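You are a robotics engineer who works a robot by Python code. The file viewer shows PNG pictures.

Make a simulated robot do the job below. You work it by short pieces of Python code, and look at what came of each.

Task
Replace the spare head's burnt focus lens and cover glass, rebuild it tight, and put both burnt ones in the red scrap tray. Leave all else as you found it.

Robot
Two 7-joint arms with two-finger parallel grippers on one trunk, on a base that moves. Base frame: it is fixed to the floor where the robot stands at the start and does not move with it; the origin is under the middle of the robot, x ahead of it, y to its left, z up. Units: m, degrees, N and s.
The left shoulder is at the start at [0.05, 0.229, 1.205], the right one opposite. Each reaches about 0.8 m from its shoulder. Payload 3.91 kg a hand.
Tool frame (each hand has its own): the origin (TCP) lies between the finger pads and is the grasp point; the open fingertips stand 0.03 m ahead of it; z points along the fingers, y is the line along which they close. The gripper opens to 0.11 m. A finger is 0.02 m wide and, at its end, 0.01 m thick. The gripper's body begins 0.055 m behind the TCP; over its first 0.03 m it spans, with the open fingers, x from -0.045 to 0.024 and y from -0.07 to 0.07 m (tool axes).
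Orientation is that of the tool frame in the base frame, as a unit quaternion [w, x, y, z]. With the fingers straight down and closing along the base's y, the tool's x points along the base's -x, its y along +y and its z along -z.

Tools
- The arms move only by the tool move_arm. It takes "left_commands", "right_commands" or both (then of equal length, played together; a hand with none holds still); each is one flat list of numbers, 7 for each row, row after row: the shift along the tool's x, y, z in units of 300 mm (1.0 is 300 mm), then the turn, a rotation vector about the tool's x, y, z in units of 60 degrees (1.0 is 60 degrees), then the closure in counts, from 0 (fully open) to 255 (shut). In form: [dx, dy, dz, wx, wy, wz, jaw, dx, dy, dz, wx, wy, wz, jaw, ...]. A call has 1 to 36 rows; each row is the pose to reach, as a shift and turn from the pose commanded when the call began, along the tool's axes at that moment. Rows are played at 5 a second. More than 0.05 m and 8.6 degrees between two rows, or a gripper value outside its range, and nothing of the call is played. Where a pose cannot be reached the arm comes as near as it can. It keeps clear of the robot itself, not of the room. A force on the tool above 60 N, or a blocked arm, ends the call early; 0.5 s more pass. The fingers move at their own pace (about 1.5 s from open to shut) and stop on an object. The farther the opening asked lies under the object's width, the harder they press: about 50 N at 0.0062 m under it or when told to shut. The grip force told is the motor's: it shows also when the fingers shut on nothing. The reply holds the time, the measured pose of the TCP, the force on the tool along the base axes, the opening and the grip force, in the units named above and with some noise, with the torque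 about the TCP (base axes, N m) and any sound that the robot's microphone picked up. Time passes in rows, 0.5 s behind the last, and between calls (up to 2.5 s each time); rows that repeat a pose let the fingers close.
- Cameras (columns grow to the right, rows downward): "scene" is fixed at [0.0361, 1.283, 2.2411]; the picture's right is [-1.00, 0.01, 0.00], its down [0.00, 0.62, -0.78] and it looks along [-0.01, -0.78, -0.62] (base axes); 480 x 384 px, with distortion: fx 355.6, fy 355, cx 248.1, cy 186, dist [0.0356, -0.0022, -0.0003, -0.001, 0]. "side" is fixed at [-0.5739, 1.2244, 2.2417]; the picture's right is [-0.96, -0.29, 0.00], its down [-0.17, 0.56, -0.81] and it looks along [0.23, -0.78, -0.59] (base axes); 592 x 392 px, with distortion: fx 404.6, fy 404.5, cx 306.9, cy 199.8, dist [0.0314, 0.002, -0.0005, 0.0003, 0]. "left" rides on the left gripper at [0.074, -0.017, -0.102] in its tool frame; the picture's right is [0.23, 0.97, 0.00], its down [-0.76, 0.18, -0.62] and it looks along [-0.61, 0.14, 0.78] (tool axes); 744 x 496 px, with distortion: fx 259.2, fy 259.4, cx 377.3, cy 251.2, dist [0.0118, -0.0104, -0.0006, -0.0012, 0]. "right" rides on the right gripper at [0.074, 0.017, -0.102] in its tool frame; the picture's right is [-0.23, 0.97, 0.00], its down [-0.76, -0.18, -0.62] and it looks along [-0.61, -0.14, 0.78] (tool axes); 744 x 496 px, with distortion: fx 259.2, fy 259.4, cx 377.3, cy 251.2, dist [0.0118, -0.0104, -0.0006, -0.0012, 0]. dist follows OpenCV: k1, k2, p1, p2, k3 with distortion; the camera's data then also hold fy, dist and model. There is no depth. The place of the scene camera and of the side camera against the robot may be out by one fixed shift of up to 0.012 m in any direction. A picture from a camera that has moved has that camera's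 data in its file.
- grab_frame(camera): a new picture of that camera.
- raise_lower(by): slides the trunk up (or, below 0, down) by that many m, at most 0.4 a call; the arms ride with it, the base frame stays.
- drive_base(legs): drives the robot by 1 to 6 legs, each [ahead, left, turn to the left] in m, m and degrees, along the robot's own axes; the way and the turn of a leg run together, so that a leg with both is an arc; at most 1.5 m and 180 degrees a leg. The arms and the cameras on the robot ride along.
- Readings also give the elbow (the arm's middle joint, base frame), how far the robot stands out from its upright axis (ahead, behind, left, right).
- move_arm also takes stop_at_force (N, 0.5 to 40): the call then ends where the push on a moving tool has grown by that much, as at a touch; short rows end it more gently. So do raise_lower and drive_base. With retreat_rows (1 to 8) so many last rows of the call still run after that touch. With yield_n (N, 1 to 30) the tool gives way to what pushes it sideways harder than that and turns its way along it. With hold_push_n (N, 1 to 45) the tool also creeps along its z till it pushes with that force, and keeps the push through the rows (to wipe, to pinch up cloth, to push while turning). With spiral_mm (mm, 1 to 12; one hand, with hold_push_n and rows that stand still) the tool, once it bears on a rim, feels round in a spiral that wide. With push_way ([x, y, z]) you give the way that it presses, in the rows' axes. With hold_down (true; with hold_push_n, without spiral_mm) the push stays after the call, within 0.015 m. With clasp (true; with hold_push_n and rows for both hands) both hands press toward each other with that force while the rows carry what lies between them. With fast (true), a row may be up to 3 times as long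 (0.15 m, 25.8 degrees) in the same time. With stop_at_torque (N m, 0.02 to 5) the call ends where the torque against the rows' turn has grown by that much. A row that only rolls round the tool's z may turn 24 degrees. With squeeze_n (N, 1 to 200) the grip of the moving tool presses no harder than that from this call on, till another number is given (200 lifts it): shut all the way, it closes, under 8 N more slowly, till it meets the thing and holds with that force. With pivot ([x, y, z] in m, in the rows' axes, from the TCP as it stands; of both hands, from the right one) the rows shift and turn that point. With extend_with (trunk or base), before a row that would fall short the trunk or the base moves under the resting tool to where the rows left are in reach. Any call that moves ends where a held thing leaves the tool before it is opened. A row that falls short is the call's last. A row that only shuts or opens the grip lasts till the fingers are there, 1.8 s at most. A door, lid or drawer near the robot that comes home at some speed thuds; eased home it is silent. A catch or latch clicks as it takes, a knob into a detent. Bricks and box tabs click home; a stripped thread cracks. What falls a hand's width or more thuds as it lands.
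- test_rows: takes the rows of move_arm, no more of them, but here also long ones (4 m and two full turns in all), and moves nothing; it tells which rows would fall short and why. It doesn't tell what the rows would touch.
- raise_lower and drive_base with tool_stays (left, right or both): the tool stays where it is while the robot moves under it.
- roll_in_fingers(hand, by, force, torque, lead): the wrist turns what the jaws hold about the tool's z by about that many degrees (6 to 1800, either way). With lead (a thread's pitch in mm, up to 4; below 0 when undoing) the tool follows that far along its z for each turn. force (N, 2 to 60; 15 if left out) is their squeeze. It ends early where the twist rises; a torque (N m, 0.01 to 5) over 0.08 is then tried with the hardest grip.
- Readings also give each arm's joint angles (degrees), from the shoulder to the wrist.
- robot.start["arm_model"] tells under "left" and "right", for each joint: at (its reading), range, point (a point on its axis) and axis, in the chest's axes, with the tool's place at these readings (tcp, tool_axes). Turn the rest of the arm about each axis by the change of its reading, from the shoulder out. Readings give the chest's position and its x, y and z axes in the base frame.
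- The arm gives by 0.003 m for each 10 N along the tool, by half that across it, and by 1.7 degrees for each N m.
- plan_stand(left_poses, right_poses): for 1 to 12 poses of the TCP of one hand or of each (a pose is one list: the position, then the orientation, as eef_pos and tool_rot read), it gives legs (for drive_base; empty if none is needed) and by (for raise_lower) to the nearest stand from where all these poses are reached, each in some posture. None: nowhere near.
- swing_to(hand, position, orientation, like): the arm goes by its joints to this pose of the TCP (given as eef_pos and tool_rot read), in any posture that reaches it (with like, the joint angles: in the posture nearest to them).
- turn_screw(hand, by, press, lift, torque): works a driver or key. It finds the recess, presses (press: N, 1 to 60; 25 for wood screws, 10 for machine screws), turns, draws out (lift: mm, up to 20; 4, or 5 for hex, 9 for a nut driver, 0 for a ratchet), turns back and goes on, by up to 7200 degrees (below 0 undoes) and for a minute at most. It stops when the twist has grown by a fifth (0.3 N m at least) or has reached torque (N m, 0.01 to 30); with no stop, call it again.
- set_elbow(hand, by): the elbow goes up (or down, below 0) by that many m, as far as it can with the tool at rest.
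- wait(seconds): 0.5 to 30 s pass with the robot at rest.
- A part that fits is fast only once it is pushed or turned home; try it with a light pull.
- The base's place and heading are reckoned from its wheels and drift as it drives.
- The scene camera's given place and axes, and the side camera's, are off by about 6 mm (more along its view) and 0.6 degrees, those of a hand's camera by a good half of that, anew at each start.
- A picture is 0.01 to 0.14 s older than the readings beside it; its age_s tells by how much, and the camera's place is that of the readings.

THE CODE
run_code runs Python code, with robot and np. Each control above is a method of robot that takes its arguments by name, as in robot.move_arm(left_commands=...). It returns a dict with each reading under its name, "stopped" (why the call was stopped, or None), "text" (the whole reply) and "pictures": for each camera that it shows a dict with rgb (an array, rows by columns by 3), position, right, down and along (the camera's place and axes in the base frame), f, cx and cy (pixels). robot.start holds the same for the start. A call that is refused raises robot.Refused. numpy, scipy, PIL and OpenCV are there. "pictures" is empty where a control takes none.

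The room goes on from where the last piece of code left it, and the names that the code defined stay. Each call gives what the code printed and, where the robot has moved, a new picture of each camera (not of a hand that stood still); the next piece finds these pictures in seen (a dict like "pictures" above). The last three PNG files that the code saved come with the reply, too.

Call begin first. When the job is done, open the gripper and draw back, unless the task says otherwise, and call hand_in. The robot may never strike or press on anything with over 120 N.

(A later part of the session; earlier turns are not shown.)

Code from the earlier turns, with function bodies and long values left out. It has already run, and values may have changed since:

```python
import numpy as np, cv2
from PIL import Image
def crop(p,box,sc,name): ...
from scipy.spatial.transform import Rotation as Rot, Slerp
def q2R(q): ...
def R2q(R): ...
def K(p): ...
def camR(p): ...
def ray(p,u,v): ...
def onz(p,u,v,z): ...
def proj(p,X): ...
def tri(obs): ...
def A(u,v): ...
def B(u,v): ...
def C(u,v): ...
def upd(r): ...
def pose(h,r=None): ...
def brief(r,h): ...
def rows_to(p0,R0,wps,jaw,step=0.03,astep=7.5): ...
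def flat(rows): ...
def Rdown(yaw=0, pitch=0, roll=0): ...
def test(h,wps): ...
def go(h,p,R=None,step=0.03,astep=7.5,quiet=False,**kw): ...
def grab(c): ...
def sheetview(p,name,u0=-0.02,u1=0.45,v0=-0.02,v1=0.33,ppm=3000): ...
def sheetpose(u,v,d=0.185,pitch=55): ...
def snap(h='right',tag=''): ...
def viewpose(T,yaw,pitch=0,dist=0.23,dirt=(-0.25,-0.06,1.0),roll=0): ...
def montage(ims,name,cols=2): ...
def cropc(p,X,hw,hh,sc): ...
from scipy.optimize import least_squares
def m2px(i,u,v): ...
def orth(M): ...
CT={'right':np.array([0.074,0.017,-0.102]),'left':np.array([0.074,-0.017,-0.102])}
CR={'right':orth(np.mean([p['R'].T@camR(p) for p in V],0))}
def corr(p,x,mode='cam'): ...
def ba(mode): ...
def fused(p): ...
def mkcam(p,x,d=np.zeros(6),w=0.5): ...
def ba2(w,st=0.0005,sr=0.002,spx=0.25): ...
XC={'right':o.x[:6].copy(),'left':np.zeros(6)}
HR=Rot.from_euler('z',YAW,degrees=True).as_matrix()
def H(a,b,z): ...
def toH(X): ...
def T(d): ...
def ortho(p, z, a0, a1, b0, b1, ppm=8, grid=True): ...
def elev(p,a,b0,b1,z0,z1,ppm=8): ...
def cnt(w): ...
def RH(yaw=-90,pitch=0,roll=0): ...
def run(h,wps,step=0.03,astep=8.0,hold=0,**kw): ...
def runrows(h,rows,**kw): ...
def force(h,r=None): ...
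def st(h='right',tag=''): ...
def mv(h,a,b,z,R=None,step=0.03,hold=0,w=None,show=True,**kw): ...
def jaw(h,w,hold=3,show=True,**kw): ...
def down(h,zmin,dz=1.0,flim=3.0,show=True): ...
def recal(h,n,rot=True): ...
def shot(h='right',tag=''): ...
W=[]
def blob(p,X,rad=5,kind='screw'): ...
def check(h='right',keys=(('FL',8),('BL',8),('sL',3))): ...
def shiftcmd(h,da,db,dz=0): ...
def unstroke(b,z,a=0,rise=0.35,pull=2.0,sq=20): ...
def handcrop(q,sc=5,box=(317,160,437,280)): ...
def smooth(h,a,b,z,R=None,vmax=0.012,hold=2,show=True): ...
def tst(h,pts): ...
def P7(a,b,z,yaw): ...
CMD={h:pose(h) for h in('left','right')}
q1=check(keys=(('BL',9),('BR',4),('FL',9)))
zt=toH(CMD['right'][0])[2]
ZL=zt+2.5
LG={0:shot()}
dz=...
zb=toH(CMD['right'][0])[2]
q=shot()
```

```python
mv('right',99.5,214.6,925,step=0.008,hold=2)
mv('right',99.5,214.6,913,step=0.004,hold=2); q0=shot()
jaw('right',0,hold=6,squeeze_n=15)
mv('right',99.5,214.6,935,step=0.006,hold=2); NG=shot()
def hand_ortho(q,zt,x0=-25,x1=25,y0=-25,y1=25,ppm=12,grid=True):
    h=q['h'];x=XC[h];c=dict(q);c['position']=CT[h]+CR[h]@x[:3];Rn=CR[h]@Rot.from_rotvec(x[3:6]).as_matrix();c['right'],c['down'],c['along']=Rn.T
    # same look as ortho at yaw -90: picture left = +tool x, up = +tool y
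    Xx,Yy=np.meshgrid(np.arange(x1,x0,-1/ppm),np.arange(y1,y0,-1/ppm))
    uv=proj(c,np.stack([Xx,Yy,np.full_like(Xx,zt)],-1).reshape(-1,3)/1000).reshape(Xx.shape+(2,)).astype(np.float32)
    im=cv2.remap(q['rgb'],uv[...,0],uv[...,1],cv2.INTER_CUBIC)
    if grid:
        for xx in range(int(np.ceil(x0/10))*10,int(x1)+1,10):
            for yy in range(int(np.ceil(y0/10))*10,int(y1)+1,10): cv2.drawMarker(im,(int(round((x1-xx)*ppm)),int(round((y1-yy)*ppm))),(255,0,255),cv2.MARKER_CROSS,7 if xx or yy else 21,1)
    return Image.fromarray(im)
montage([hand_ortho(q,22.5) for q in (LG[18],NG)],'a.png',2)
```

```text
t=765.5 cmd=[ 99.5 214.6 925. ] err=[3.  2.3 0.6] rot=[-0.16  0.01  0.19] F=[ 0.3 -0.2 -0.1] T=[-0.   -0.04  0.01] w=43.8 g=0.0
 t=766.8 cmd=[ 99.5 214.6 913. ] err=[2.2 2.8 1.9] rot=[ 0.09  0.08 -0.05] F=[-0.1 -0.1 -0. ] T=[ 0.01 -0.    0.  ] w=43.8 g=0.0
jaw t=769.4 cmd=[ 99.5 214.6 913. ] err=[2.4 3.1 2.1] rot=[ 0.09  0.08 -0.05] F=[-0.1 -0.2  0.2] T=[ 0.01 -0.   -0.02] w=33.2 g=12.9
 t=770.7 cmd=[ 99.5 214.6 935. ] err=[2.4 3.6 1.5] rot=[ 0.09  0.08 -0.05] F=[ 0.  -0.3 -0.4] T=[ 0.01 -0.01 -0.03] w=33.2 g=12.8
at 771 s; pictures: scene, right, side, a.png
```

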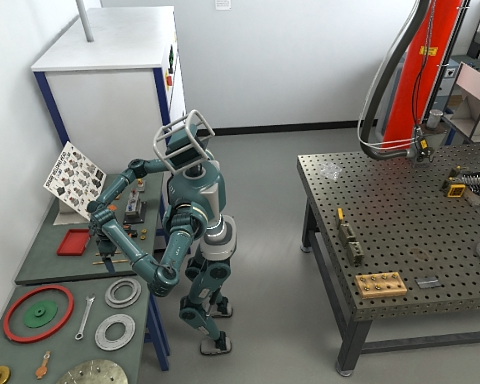

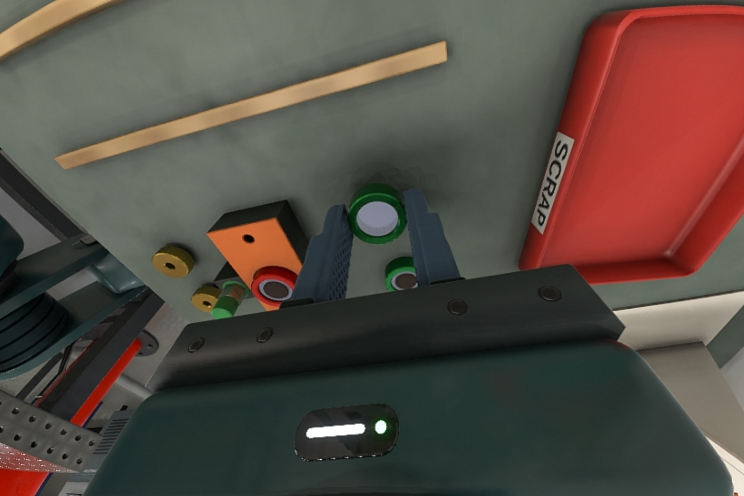

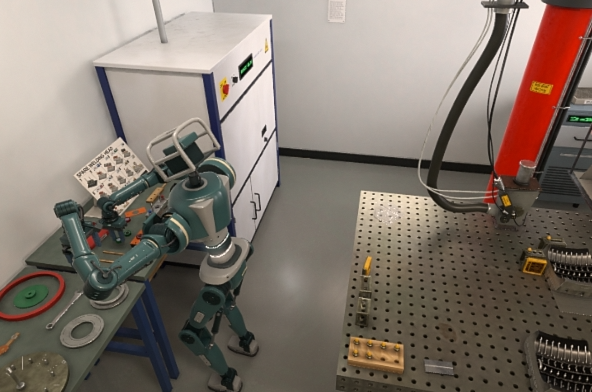

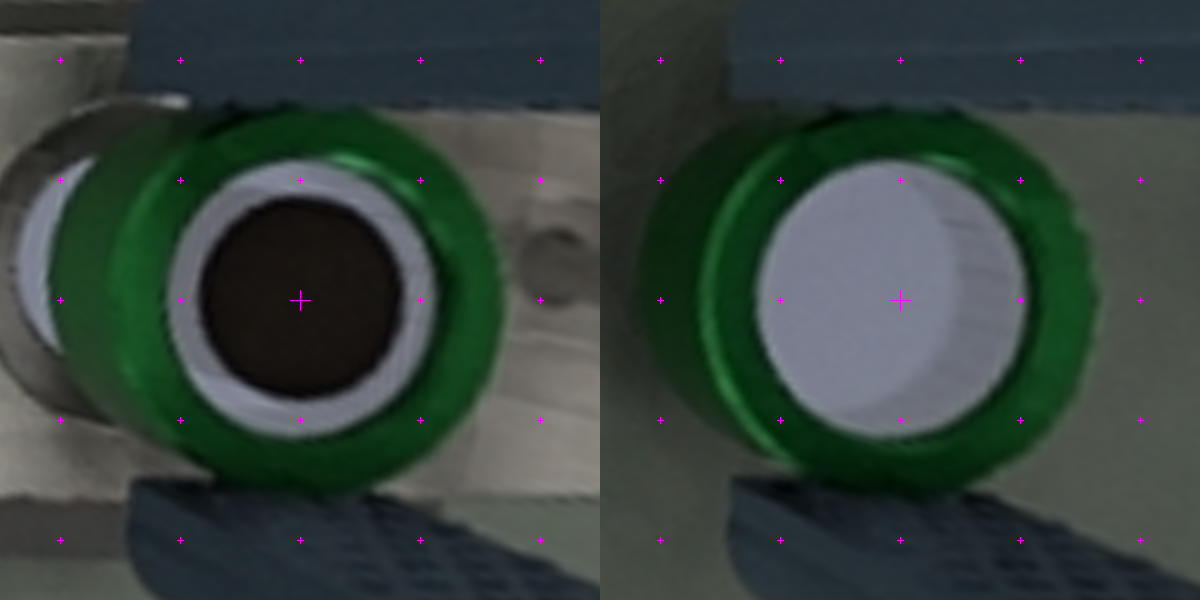

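```python
def match(ref,cur,uv,hw=9,sr=14):
    u,v=int(round(uv[0])),int(round(uv[1]));S_=4
    def patch(q,r):
        im=cv2.getRectSubPix(q['rgb'],(2*r+1,2*r+1),(float(u),float(v))).astype(np.float32)
        return cv2.resize(im,None,fx=S_,fy=S_,interpolation=cv2.INTER_CUBIC)
    Tm=patch(ref,hw);I=patch(cur,hw+sr)
    M=cv2.matchTemplate(I,Tm,cv2.TM_CCOEFF_NORMED);_,mx,_,(x,y)=cv2.minMaxLoc(M)
    def sub(a,b,c): return 0.5*(a-c)/(a-2*b+c) if a-2*b+c<0 else 0
    dx=sub(*M[y,x-1:x+2]) if 0<x<M.shape[1]-1 else 0;dy=sub(*M[y-1:y+2,x]) if 0<y<M.shape[0]-1 else 0
    return np.array([(x+dx)/S_-sr,(y+dy)/S_-sr]),mx
def handshift(ref,cur,feats,at,verbose=True,sr=14,dzprior=0.,sz=1.0):
    # how the hand now stands relative to where it stood in ref (head axes, mm), evaluated at head points 'at'
    obs=[]
    for f in feats:
        X=H(*f[:3]);uv=proj(ref,X)
        if not(8<uv[0]<736 and 8<uv[1]<488): continue
        d,sc_=match(ref,cur,uv,f[3],sr)
        if sc_>0.75: obs.append((X,uv+d,f,sc_))
    c0=ref['cmd'][0]
    def cam(x):
        dR=Rot.from_rotvec(HR@x[3:],degrees=True).as_matrix();q=dict(ref)
        q['position']=c0+dR@(ref['position']-c0)+HR@x[:3]/1000
        q['right'],q['down'],q['along']=(dR@camR(ref)).T;return q,dR
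    def res(x):
        q,_=cam(x);return np.concatenate([(proj(q,o[0])-o[1])/0.2 for o in obs]+[x[:2]/10,[(x[2]-dzprior)/sz],x[3:5]/0.25,x[5:]/0.6])
    o=least_squares(res,np.zeros(6),loss='soft_l1');x=o.x;_,dR=cam(x)
    out=np.array([((c0+dR@(H(*a)-c0)+HR@x[:3]/1000)-H(*a))@HR*1000 for a in at])
    if verbose: print('  n',len(obs),'res',np.round(np.sqrt(np.mean((o.fun[:2*len(obs)]*0.2)**2)),2),'rot',x[3:].round(2),'shift',out.round(2).tolist())
    return out,x
FW=[(0,41.4,968.5,8),(0,-41.4,968.5,6),(0,41.4,1026,7),(0,65.5,990,16),(41.5,70.9,895.2,10),(23.5,77,968.5,9),(-23.5,77,968.5,9),(53,82.5,892,9),(-53,82.5,892,9)]
smooth('right',99,214,1090,vmax=0.025)
smooth('right',0.4,-1.2,1090,vmax=0.025)
smooth('right',0.4,-1.2,ZL+18,vmax=0.012)
q=shot();handshift(LG[18],q,FW,[(0,0,968)])
mv('right',0.4,-1.2,ZL+10,step=0.003,hold=2)
q=shot();handshift(LG[10],q,FW,[(0,0,968)])
montage([handcrop(k,5,(315,110,440,280)) for k in (LG[10],q)],'a.png',2)
```

```text
t=773.2 cmd=[  99.  214. 1090.] err=[2.2 3.5 2.2] rot=[ 0.09  0.08 -0.05] F=[ 0.   0.4 -0.4] T=[-0.01  0.01 -0.01] w=33.2 g=12.9
 t=776.7 cmd=[   0.4   -1.2 1090. ] err=[0.7 2.2 1.1] rot=[ 0.09  0.08 -0.05] F=[-0.2 -0.3 -0.4] T=[-0.02 -0.03 -0.02] w=33.2 g=12.8
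 t=779.2 cmd=[   0.4   -1.2 1015.5] err=[4.1 3.5 0.9] rot=[ 0.09  0.08 -0.05] F=[-0.1 -0.   0.1] T=[0.01 0.02 0.02] w=33.2 g=13.2
  n 9 res 0.17 rot [-0.02 -0.04  0.05] shift [[1.0, -0.6, 0.7]]
 t=780.3 cmd=[   0.4   -1.2 1007.5] err=[2.5 3.4 1.2] rot=[ 0.09  0.08 -0.05] F=[ 0.3  0.1 -0.8] T=[-0.03  0.03  0.02] w=33.2 g=13.1
  n 9 res 0.09 rot [-0.04 -0.01  0.02] shift [[-0.3, -0.45, 0.58]]
at 780 s; pictures: scene, right, side, a.png
```

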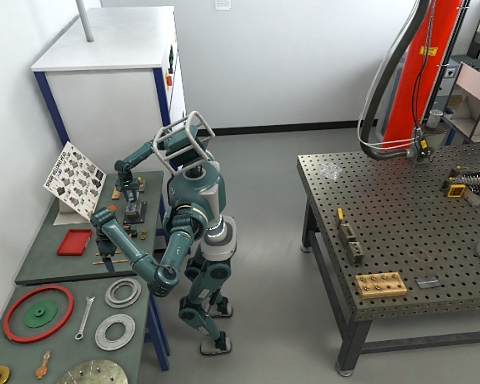

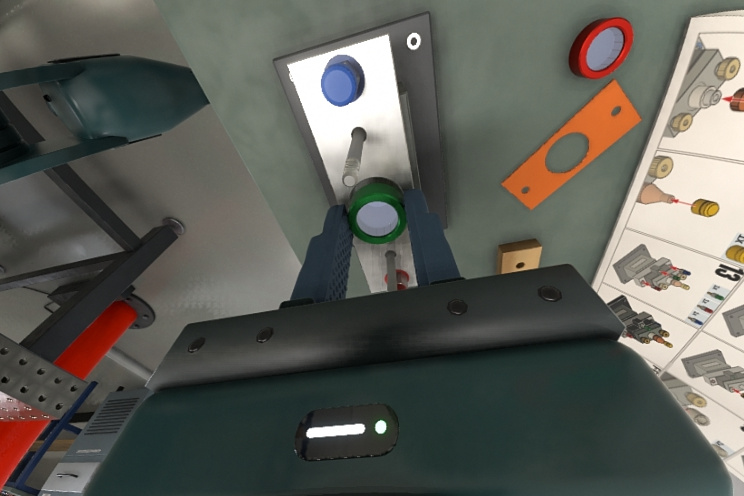

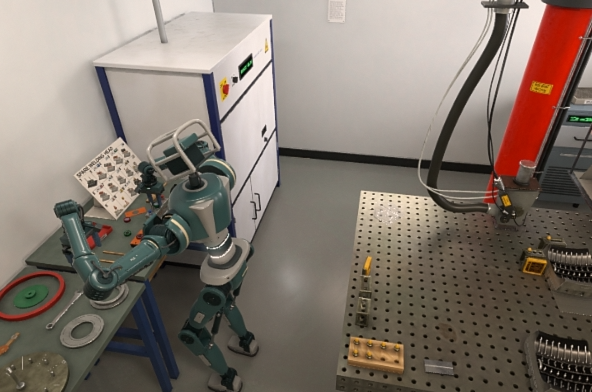

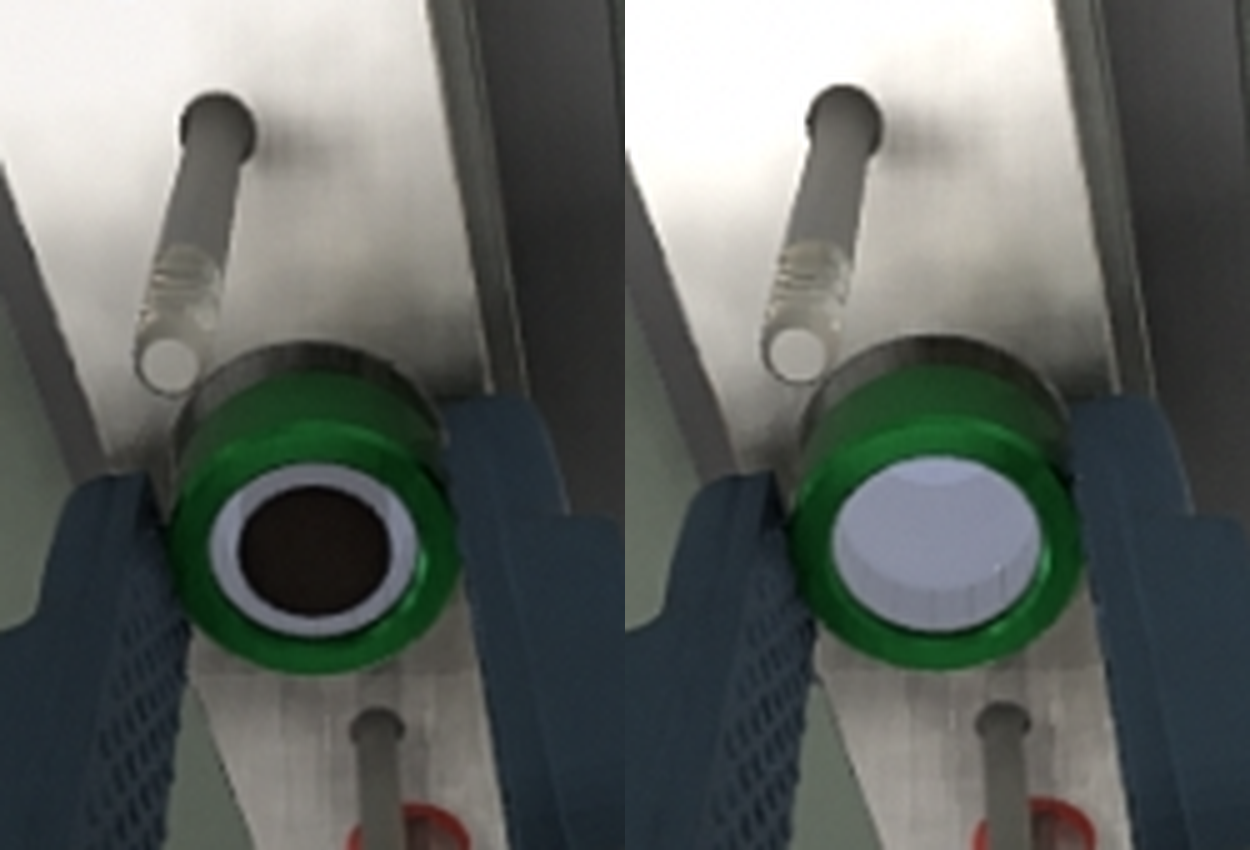

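```python
mv('right',0.6,-1.2,ZL+8,hold=3)
q=shot();handshift(LG[8],q,FW,[(0,0,968)])
hit=down('right',ZL-2,dz=1,flim=2.5)
q=shot();handshift(LG[0],q,FW,[(0,0,968)])
montage([handcrop(k,5,(315,110,440,280)) for k in (LG[0],q)],'a.png',2)
```

```text
t=781.2 cmd=[   0.6   -1.2 1005.5] err=[3.7 2.7 1. ] rot=[ 0.09  0.08 -0.05] F=[ 0.4 -0.2 -0.4] T=[0.02 0.02 0.01] w=33.2 g=12.9
  n 9 res 0.12 rot [-0.03  0.01 -0.01] shift [[0.73, -0.58, 0.53]]
 t=782.1 cmd=[   0.6   -1.2 1004.5] err=[2.9 3.  1.6] rot=[ 0.09  0.08 -0.05] F=[-0.1 -0.1 -0.3] T=[-0.04 -0.01 -0.06] w=33.2 g=13.2
 t=783.0 cmd=[   0.6   -1.2 1003.5] err=[3.5 3.4 1.5] rot=[ 0.09  0.08 -0.05] F=[ 0.1 -0.  -0.5] T=[ 0.01 -0.02 -0.01] w=33.2 g=13.2
 t=783.9 cmd=[   0.6   -1.2 1002.5] err=[2.6 1.7 1.3] rot=[ 0.09  0.08 -0.05] F=[-0.3  0.1 -0.2] T=[ 0.02 -0.02 -0.01] w=33.2 g=13.0
 t=784.8 cmd=[   0.6   -1.2 1001.5] err=[3.2 3.7 1.8] rot=[ 0.09  0.08 -0.05] F=[-0.3  0.1 -0.2] T=[-0.02  0.01  0.  ] w=33.2 g=13.1
 t=785.7 cmd=[   0.6   -1.2 1000.5] err=[1.4 4.1 0.2] rot=[ 0.09  0.08 -0.05] F=[ 0.  -0.5 -0.2] T=[0.05 0.02 0.01] w=33.2 g=12.6
 t=786.6 cmd=[  0.6  -1.2 999.5] err=[1.7 2.9 1.2] rot=[ 0.09  0.08 -0.05] F=[-0.3  0.   0.2] T=[ 0.    0.02 -0.02] w=33.2 g=13.0
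 t=787.5 cmd=[  0.6  -1.2 998.5] err=[1.4 3.  1.9] rot=[ 0.09  0.08 -0.05] F=[-0.8 -0.   1.8] T=[-0.   -0.02  0.  ] w=33.2 g=12.8
 t=788.4 cmd=[  0.6  -1.2 997.5] err=[1.5 2.9 2.7] rot=[ 0.   -0.    0.11] F=[-2.1 -0.1  5. ] T=[-0.04  0.04  0.  ] w=33.2 g=12.6
  n 8 res 0.12 rot [-0.03 -0.04  0.05] shift [[0.32, -0.67, 2.0]]
at 788 s; pictures: scene, right, side, a.png
```

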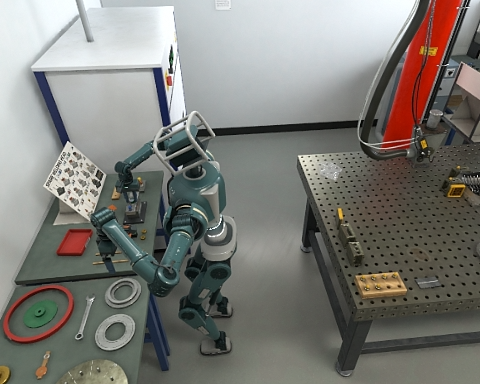

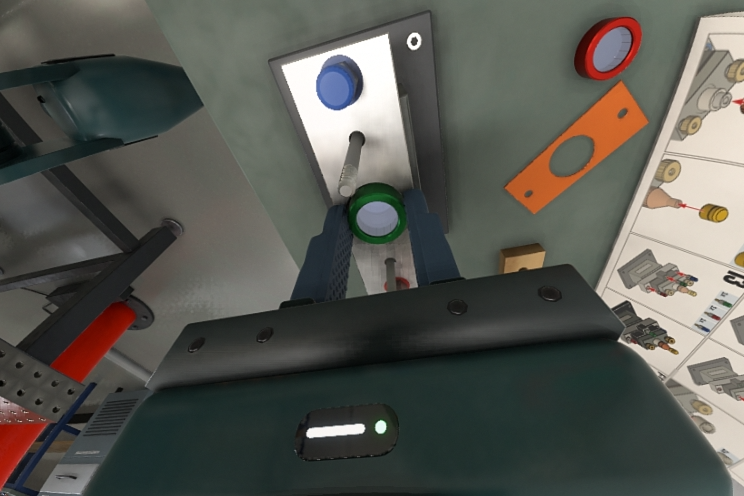

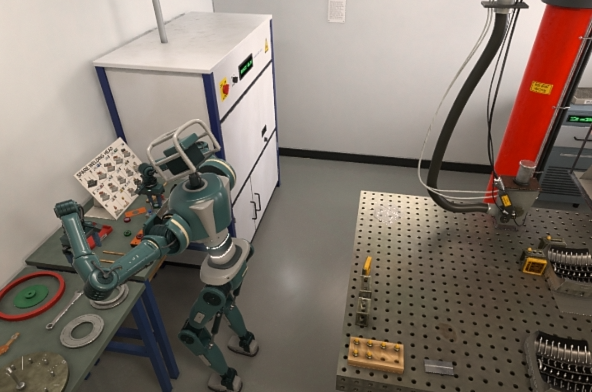

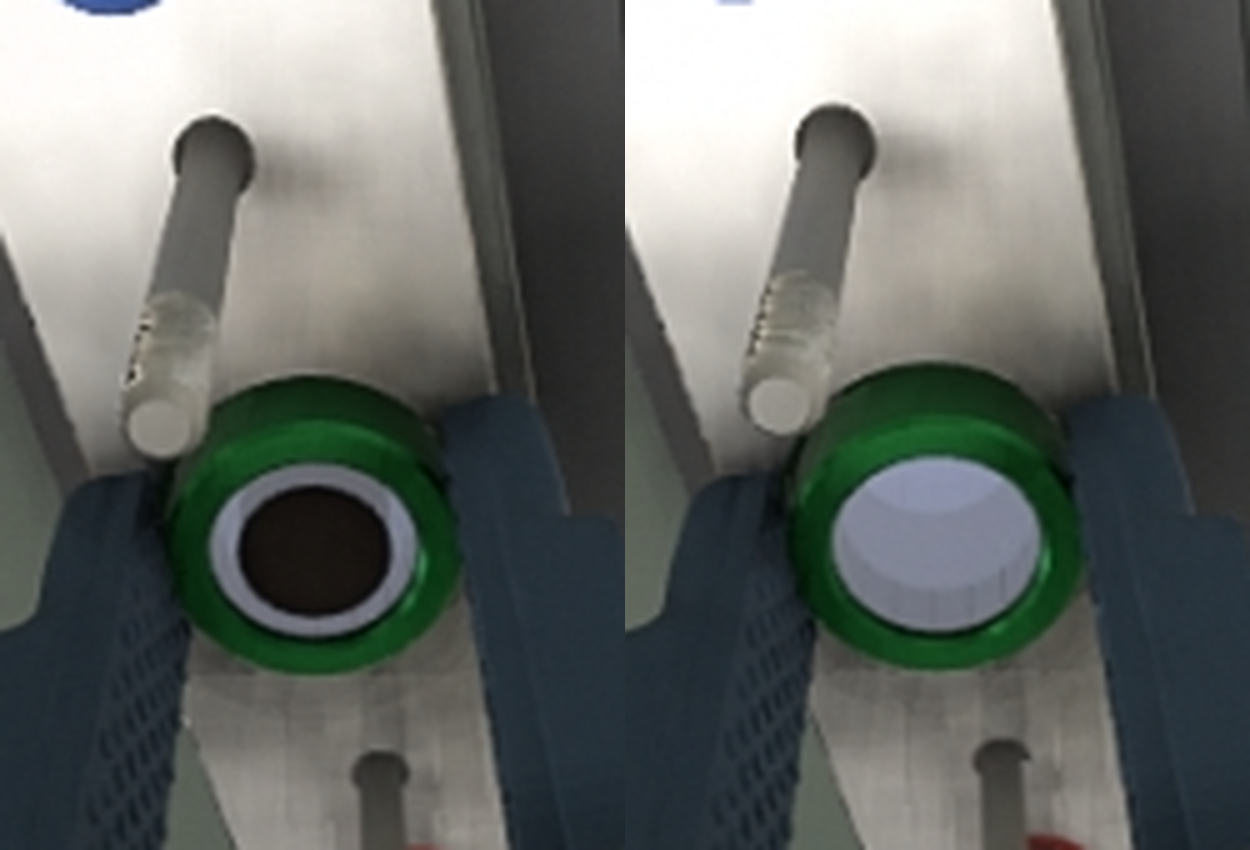

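```python
mv('right',0.3,-1.2,998.2,hold=2)
jaw('right',37);jaw('right',44)
mv('right',0,0,1015,step=0.004,hold=3); n1=shot()
old=[w for w in W if np.allclose(toH(w['cmd'][0]),[0,0,1015],atol=0.1)][0]
handshift(old,n1,FW,[(0,0,968)])
montage([ortho(k,976,-25,25,-45,50,9) for k in (old,n1)],'a.png',2)
```

```text
t=789.1 cmd=[  0.3  -1.2 998.2] err=[2.8 2.7 1.4] rot=[ 0.   -0.    0.03] F=[-1.   0.1  0.1] T=[-0.01  0.01 -0.01] w=33.2 g=12.5
jaw t=790.3 cmd=[  0.3  -1.2 998.2] err=[2.8 2.7 1.4] rot=[ 0.   -0.    0.03] F=[-0.  -0.1 -0.2] T=[ 0.    0.   -0.01] w=36.8 g=0.0
jaw t=791.5 cmd=[  0.3  -1.2 998.2] err=[2.8 2.7 1.4] rot=[ 0.   -0.    0.03] F=[-0.2 -0.1  0.1] T=[-0.   -0.02  0.04] w=43.8 g=0.2
 t=793.2 cmd=[   0.    0. 1015.] err=[1.9 2.5 2.1] rot=[0.09 0.08 0.03] F=[ 0.  -0.3 -0.1] T=[-0.01 -0.02  0.02] w=43.8 g=0.0
  n 9 res 0.13 rot [ 0.03 -0.01 -0.01] shift [[0.18, 0.47, 0.1]]
at 793 s; pictures: scene, right, side, a.png
```

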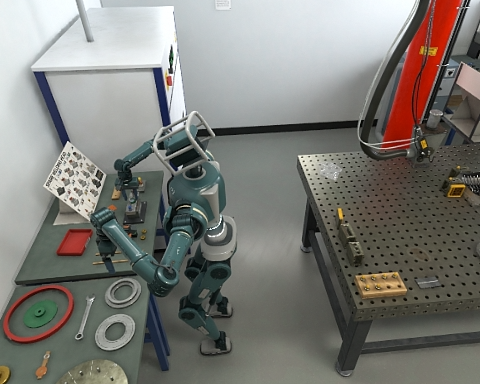

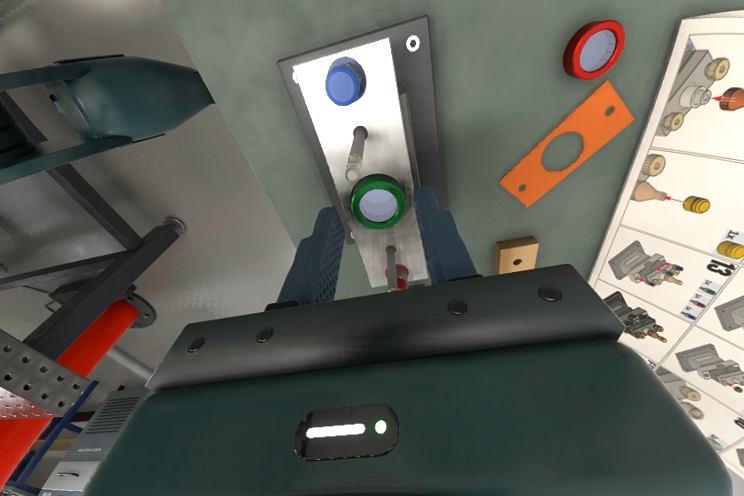

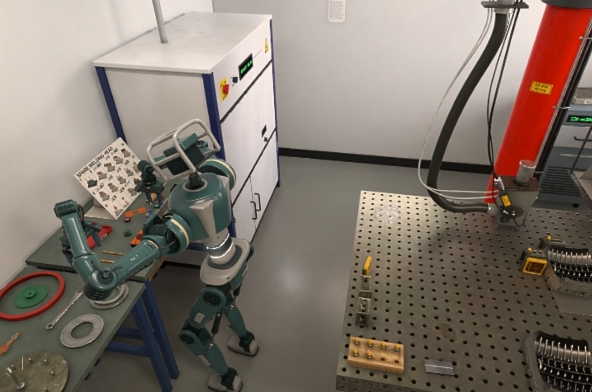

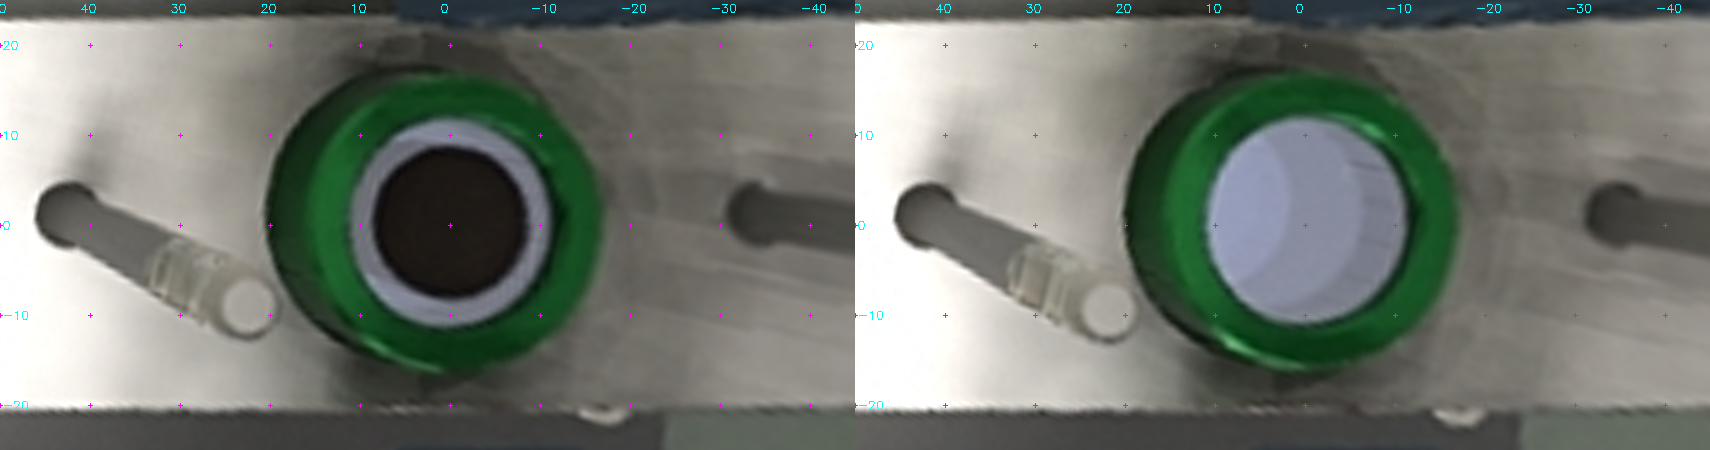

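```python
mv('right',0,0,1085,step=0.015,w=62)
tst('right',[(150,-45,1060,-139.4),(163.5,-35,980,-139.4),(163.5,-35,908,-139.4)])
mv('right',135,-60,1060,RH(-139.4))
mv('right',140,-55,990,step=0.012,hold=2); q=shot()
ortho(q,882.5,95,235,-105,60,7).save('a.png')
```

```text
t=794.7 cmd=[   0.    0. 1085.] err=[3.4 4.2 0.5] rot=[0.09 0.08 0.03] F=[-0.3 -0.3  0.1] T=[0.   0.01 0.  ] w=61.9 g=0.1
(163.5, -35, 908, -139.4) every row is in reach
 t=796.5 cmd=[ 135.  -60. 1060.] err=[0.4 1.1 0.7] rot=[ 0.32 -0.26 -0.06] F=[0.1 0.4 0.1] T=[ 0.    0.   -0.01] w=61.9 g=0.1
 t=798.2 cmd=[140. -55. 990.] err=[ 2.2  4.2 -0.1] rot=[ 0.25 -0.4   0.15] F=[ 0.3 -0.6 -0.4] T=[ 0.02  0.01 -0.03] w=61.9 g=0.0
at 798 s; pictures: scene, right, side, a.png
```

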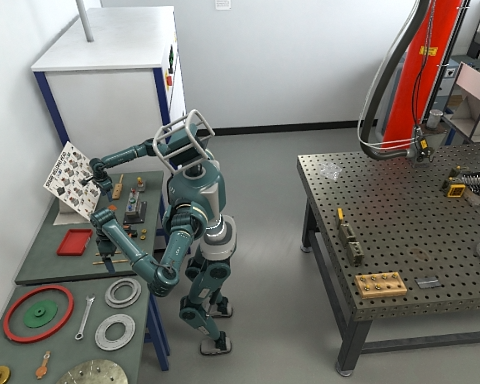

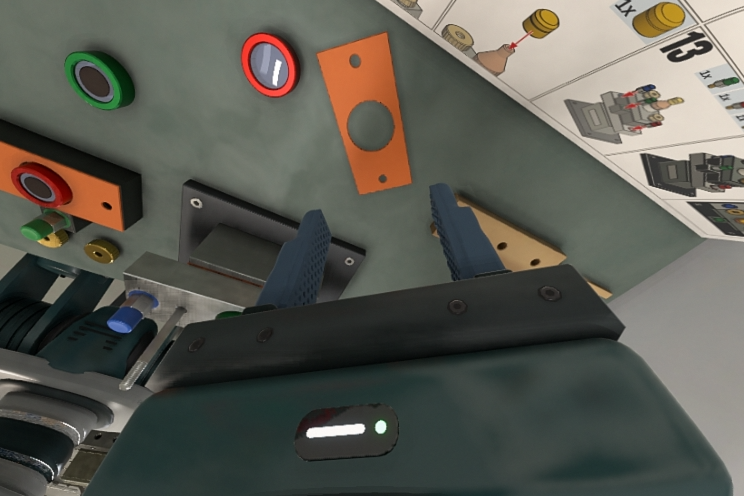

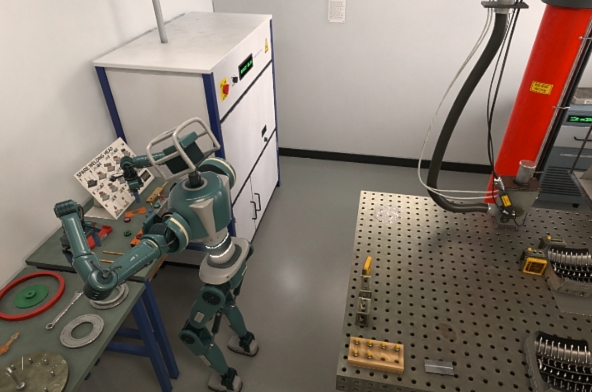

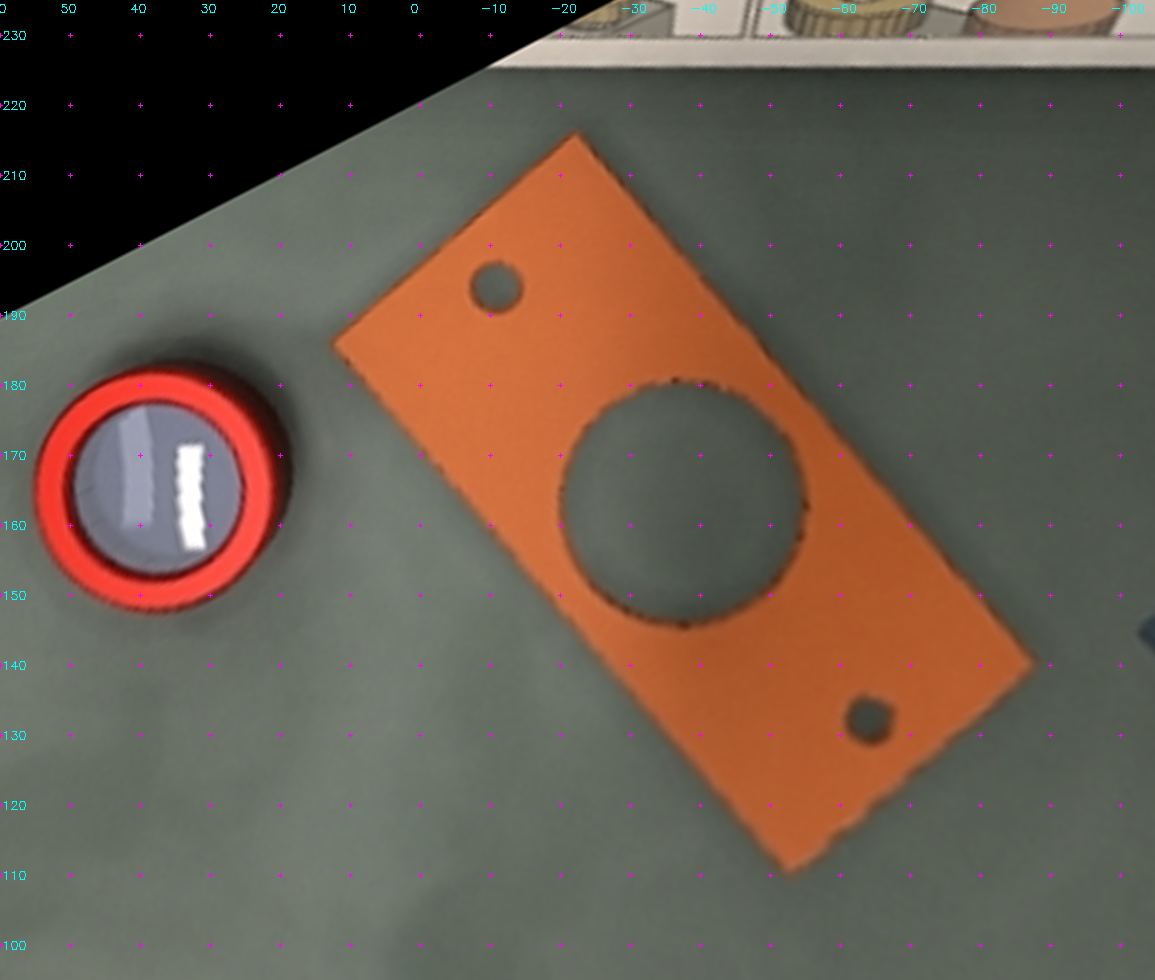

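```python
mv('right',163,-38,975,RH(-139.2),step=0.01,hold=1)
mv('right',163,-38,935,step=0.008,hold=2)
mv('right',163,-38,916,step=0.005,hold=3); q=shot()
hand_ortho(q,916-881,-65,65,-40,40,9).save('a.png')
```

```text
t=799.4 cmd=[163. -38. 975.] err=[2.  1.8 0.5] rot=[ 0.18 -0.18  0.1 ] F=[ 0.8 -0.2 -0.6] T=[0.01 0.02 0.05] w=61.9 g=0.0
 t=800.9 cmd=[163. -38. 935.] err=[2.3 3.2 1.7] rot=[ 0.1  -0.33 -0.05] F=[ 0.2  0.8 -0.4] T=[-0.01  0.02 -0.02] w=61.9 g=0.1
 t=802.4 cmd=[163. -38. 916.] err=[1.8 3.5 1. ] rot=[ 0.1  -0.33 -0.05] F=[-0.2  0.  -0.2] T=[ 0.01 -0.01  0.03] w=61.9 g=0.0
at 802 s; pictures: scene, right, side, a.png
```

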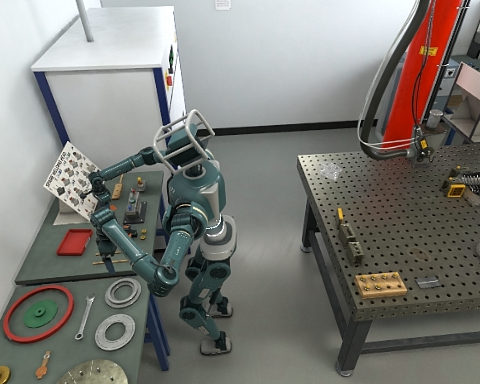

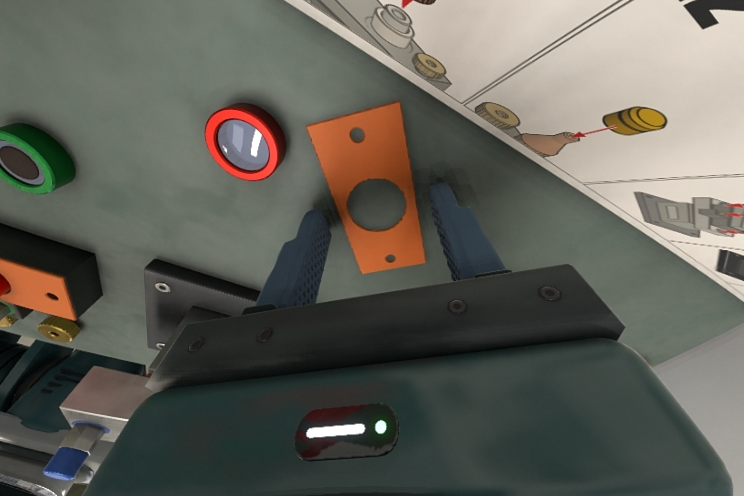

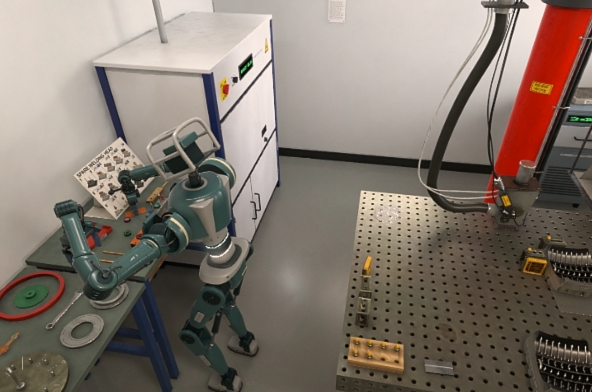

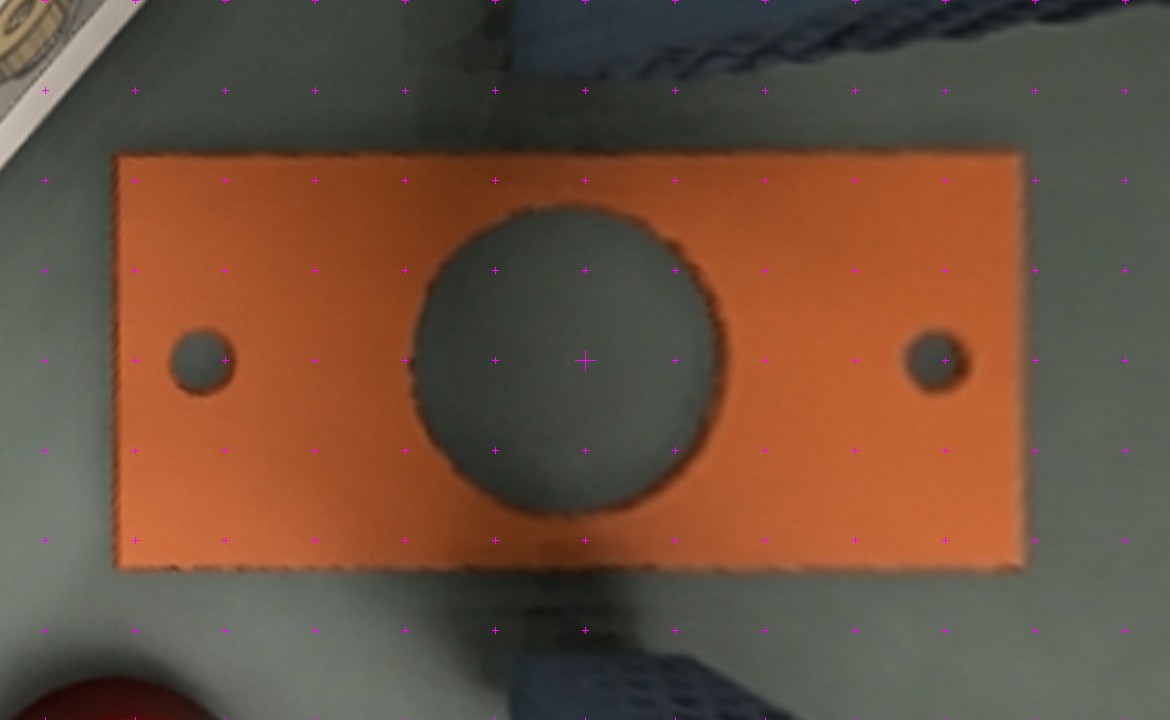

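```python
jaw('right',54)
assert down('right',904,dz=1,flim=1.2,show=False); st()
zg=toH(CMD['right'][0])[2]
jaw('right',0,hold=7,squeeze_n=20); k0=shot()
mv('right',163,-38,zg+4,step=0.002,hold=2)
mv('right',163,-38,zg+15,step=0.004,hold=2); k1=shot()
montage([hand_ortho(k,28,-65,65,-35,35,8) for k in (k0,k1)],'a.png',1)
```

```text
jaw t=804.0 cmd=[163. -38. 916.] err=[2.2 2.9 1.2] rot=[ 0.1  -0.33 -0.05] F=[-0.1  0.2  0.1] T=[0.01 0.01 0.04] w=56.3 g=0.0
 t=812.5 cmd=[163. -38. 908.] err=[2.5 3.4 1.2] rot=[ 0.18 -0.18 -0.05] F=[ 0.6 -0.5  2.4] T=[-0.    0.06  0.02] w=54.4 g=0.0
jaw t=814.9 cmd=[163. -38. 908.] err=[2.2 3.9 1.2] rot=[ 0.21 -0.29 -0.01] F=[ 0.  -0.7  4.4] T=[-0.01  0.05  0.  ] w=47.6 g=17.6
 t=816.0 cmd=[163. -38. 912.] err=[1.4 2.  0.8] rot=[ 0.21 -0.29 -0.01] F=[0.1 0.1 0.4] T=[-0.04  0.02  0.  ] w=47.6 g=17.7
 t=817.1 cmd=[163. -38. 923.] err=[3.5 2.2 2. ] rot=[ 0.21 -0.29 -0.01] F=[0.2 0.2 0. ] T=[0.04 0.01 0.  ] w=47.6 g=17.7
at 817 s; pictures: scene, right, side, a.png
```

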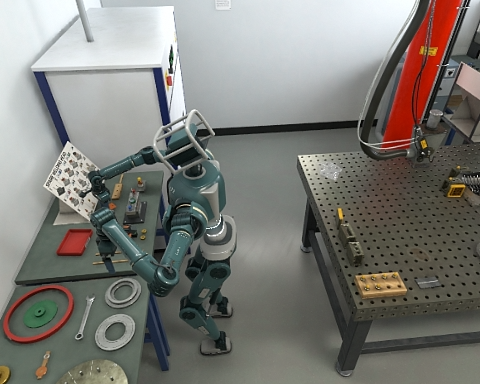

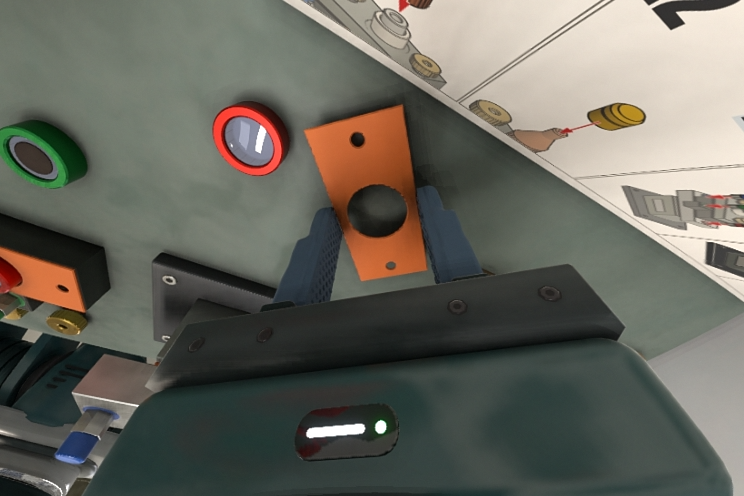

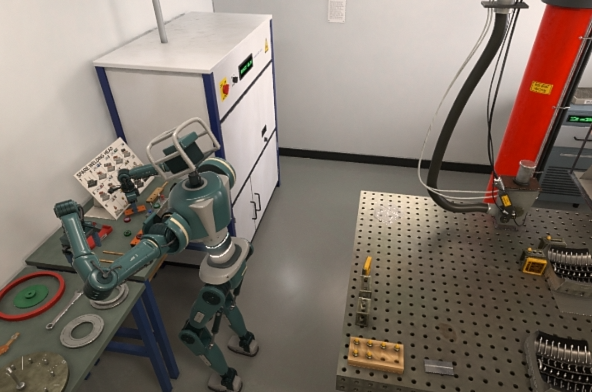

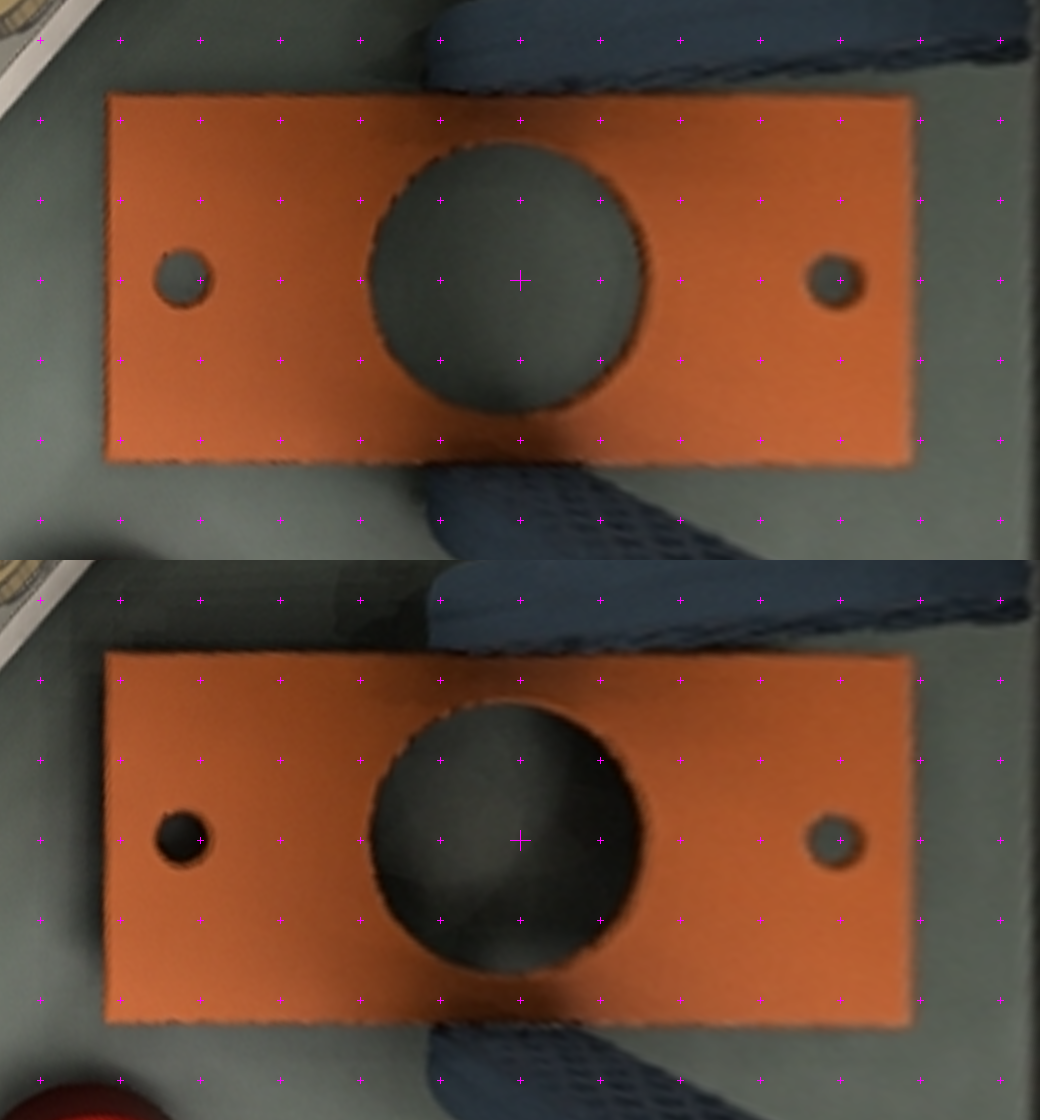

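```python
smooth('right',150,-45,1075,vmax=0.015)
smooth('right',0.3,-1.5,1075,RH(-89.7),vmax=0.012)
smooth('right',0.3,-1.5,1061,vmax=0.004); q=shot()
montage([hand_ortho(q,28,-65,65,-35,35,9),hand_ortho(q,1061-1024.5,-65,65,-35,35,9)],'a.png',1)
```

```text
t=820.8 cmd=[ 150.  -45. 1075.] err=[1.8 1.9 1.3] rot=[-0.18  0.18 -0.01] F=[-0.4 -0.1  0.3] T=[-0.02  0.01  0.02] w=47.6 g=17.5
 t=825.5 cmd=[   0.3   -1.5 1075. ] err=[2.1 2.7 1.2] rot=[-0.09 -0.08  0.06] F=[ 0.1 -0.2 -0.3] T=[-0.02  0.    0.  ] w=47.6 g=18.3
 t=827.2 cmd=[   0.3   -1.5 1061. ] err=[2.2 1.9 1.5] rot=[-0.09 -0.08  0.06] F=[ 0.1 -0.1 -0.1] T=[-0.01  0.    0.01] w=47.6 g=18.1
at 827 s; pictures: scene, right, side, a.png
```

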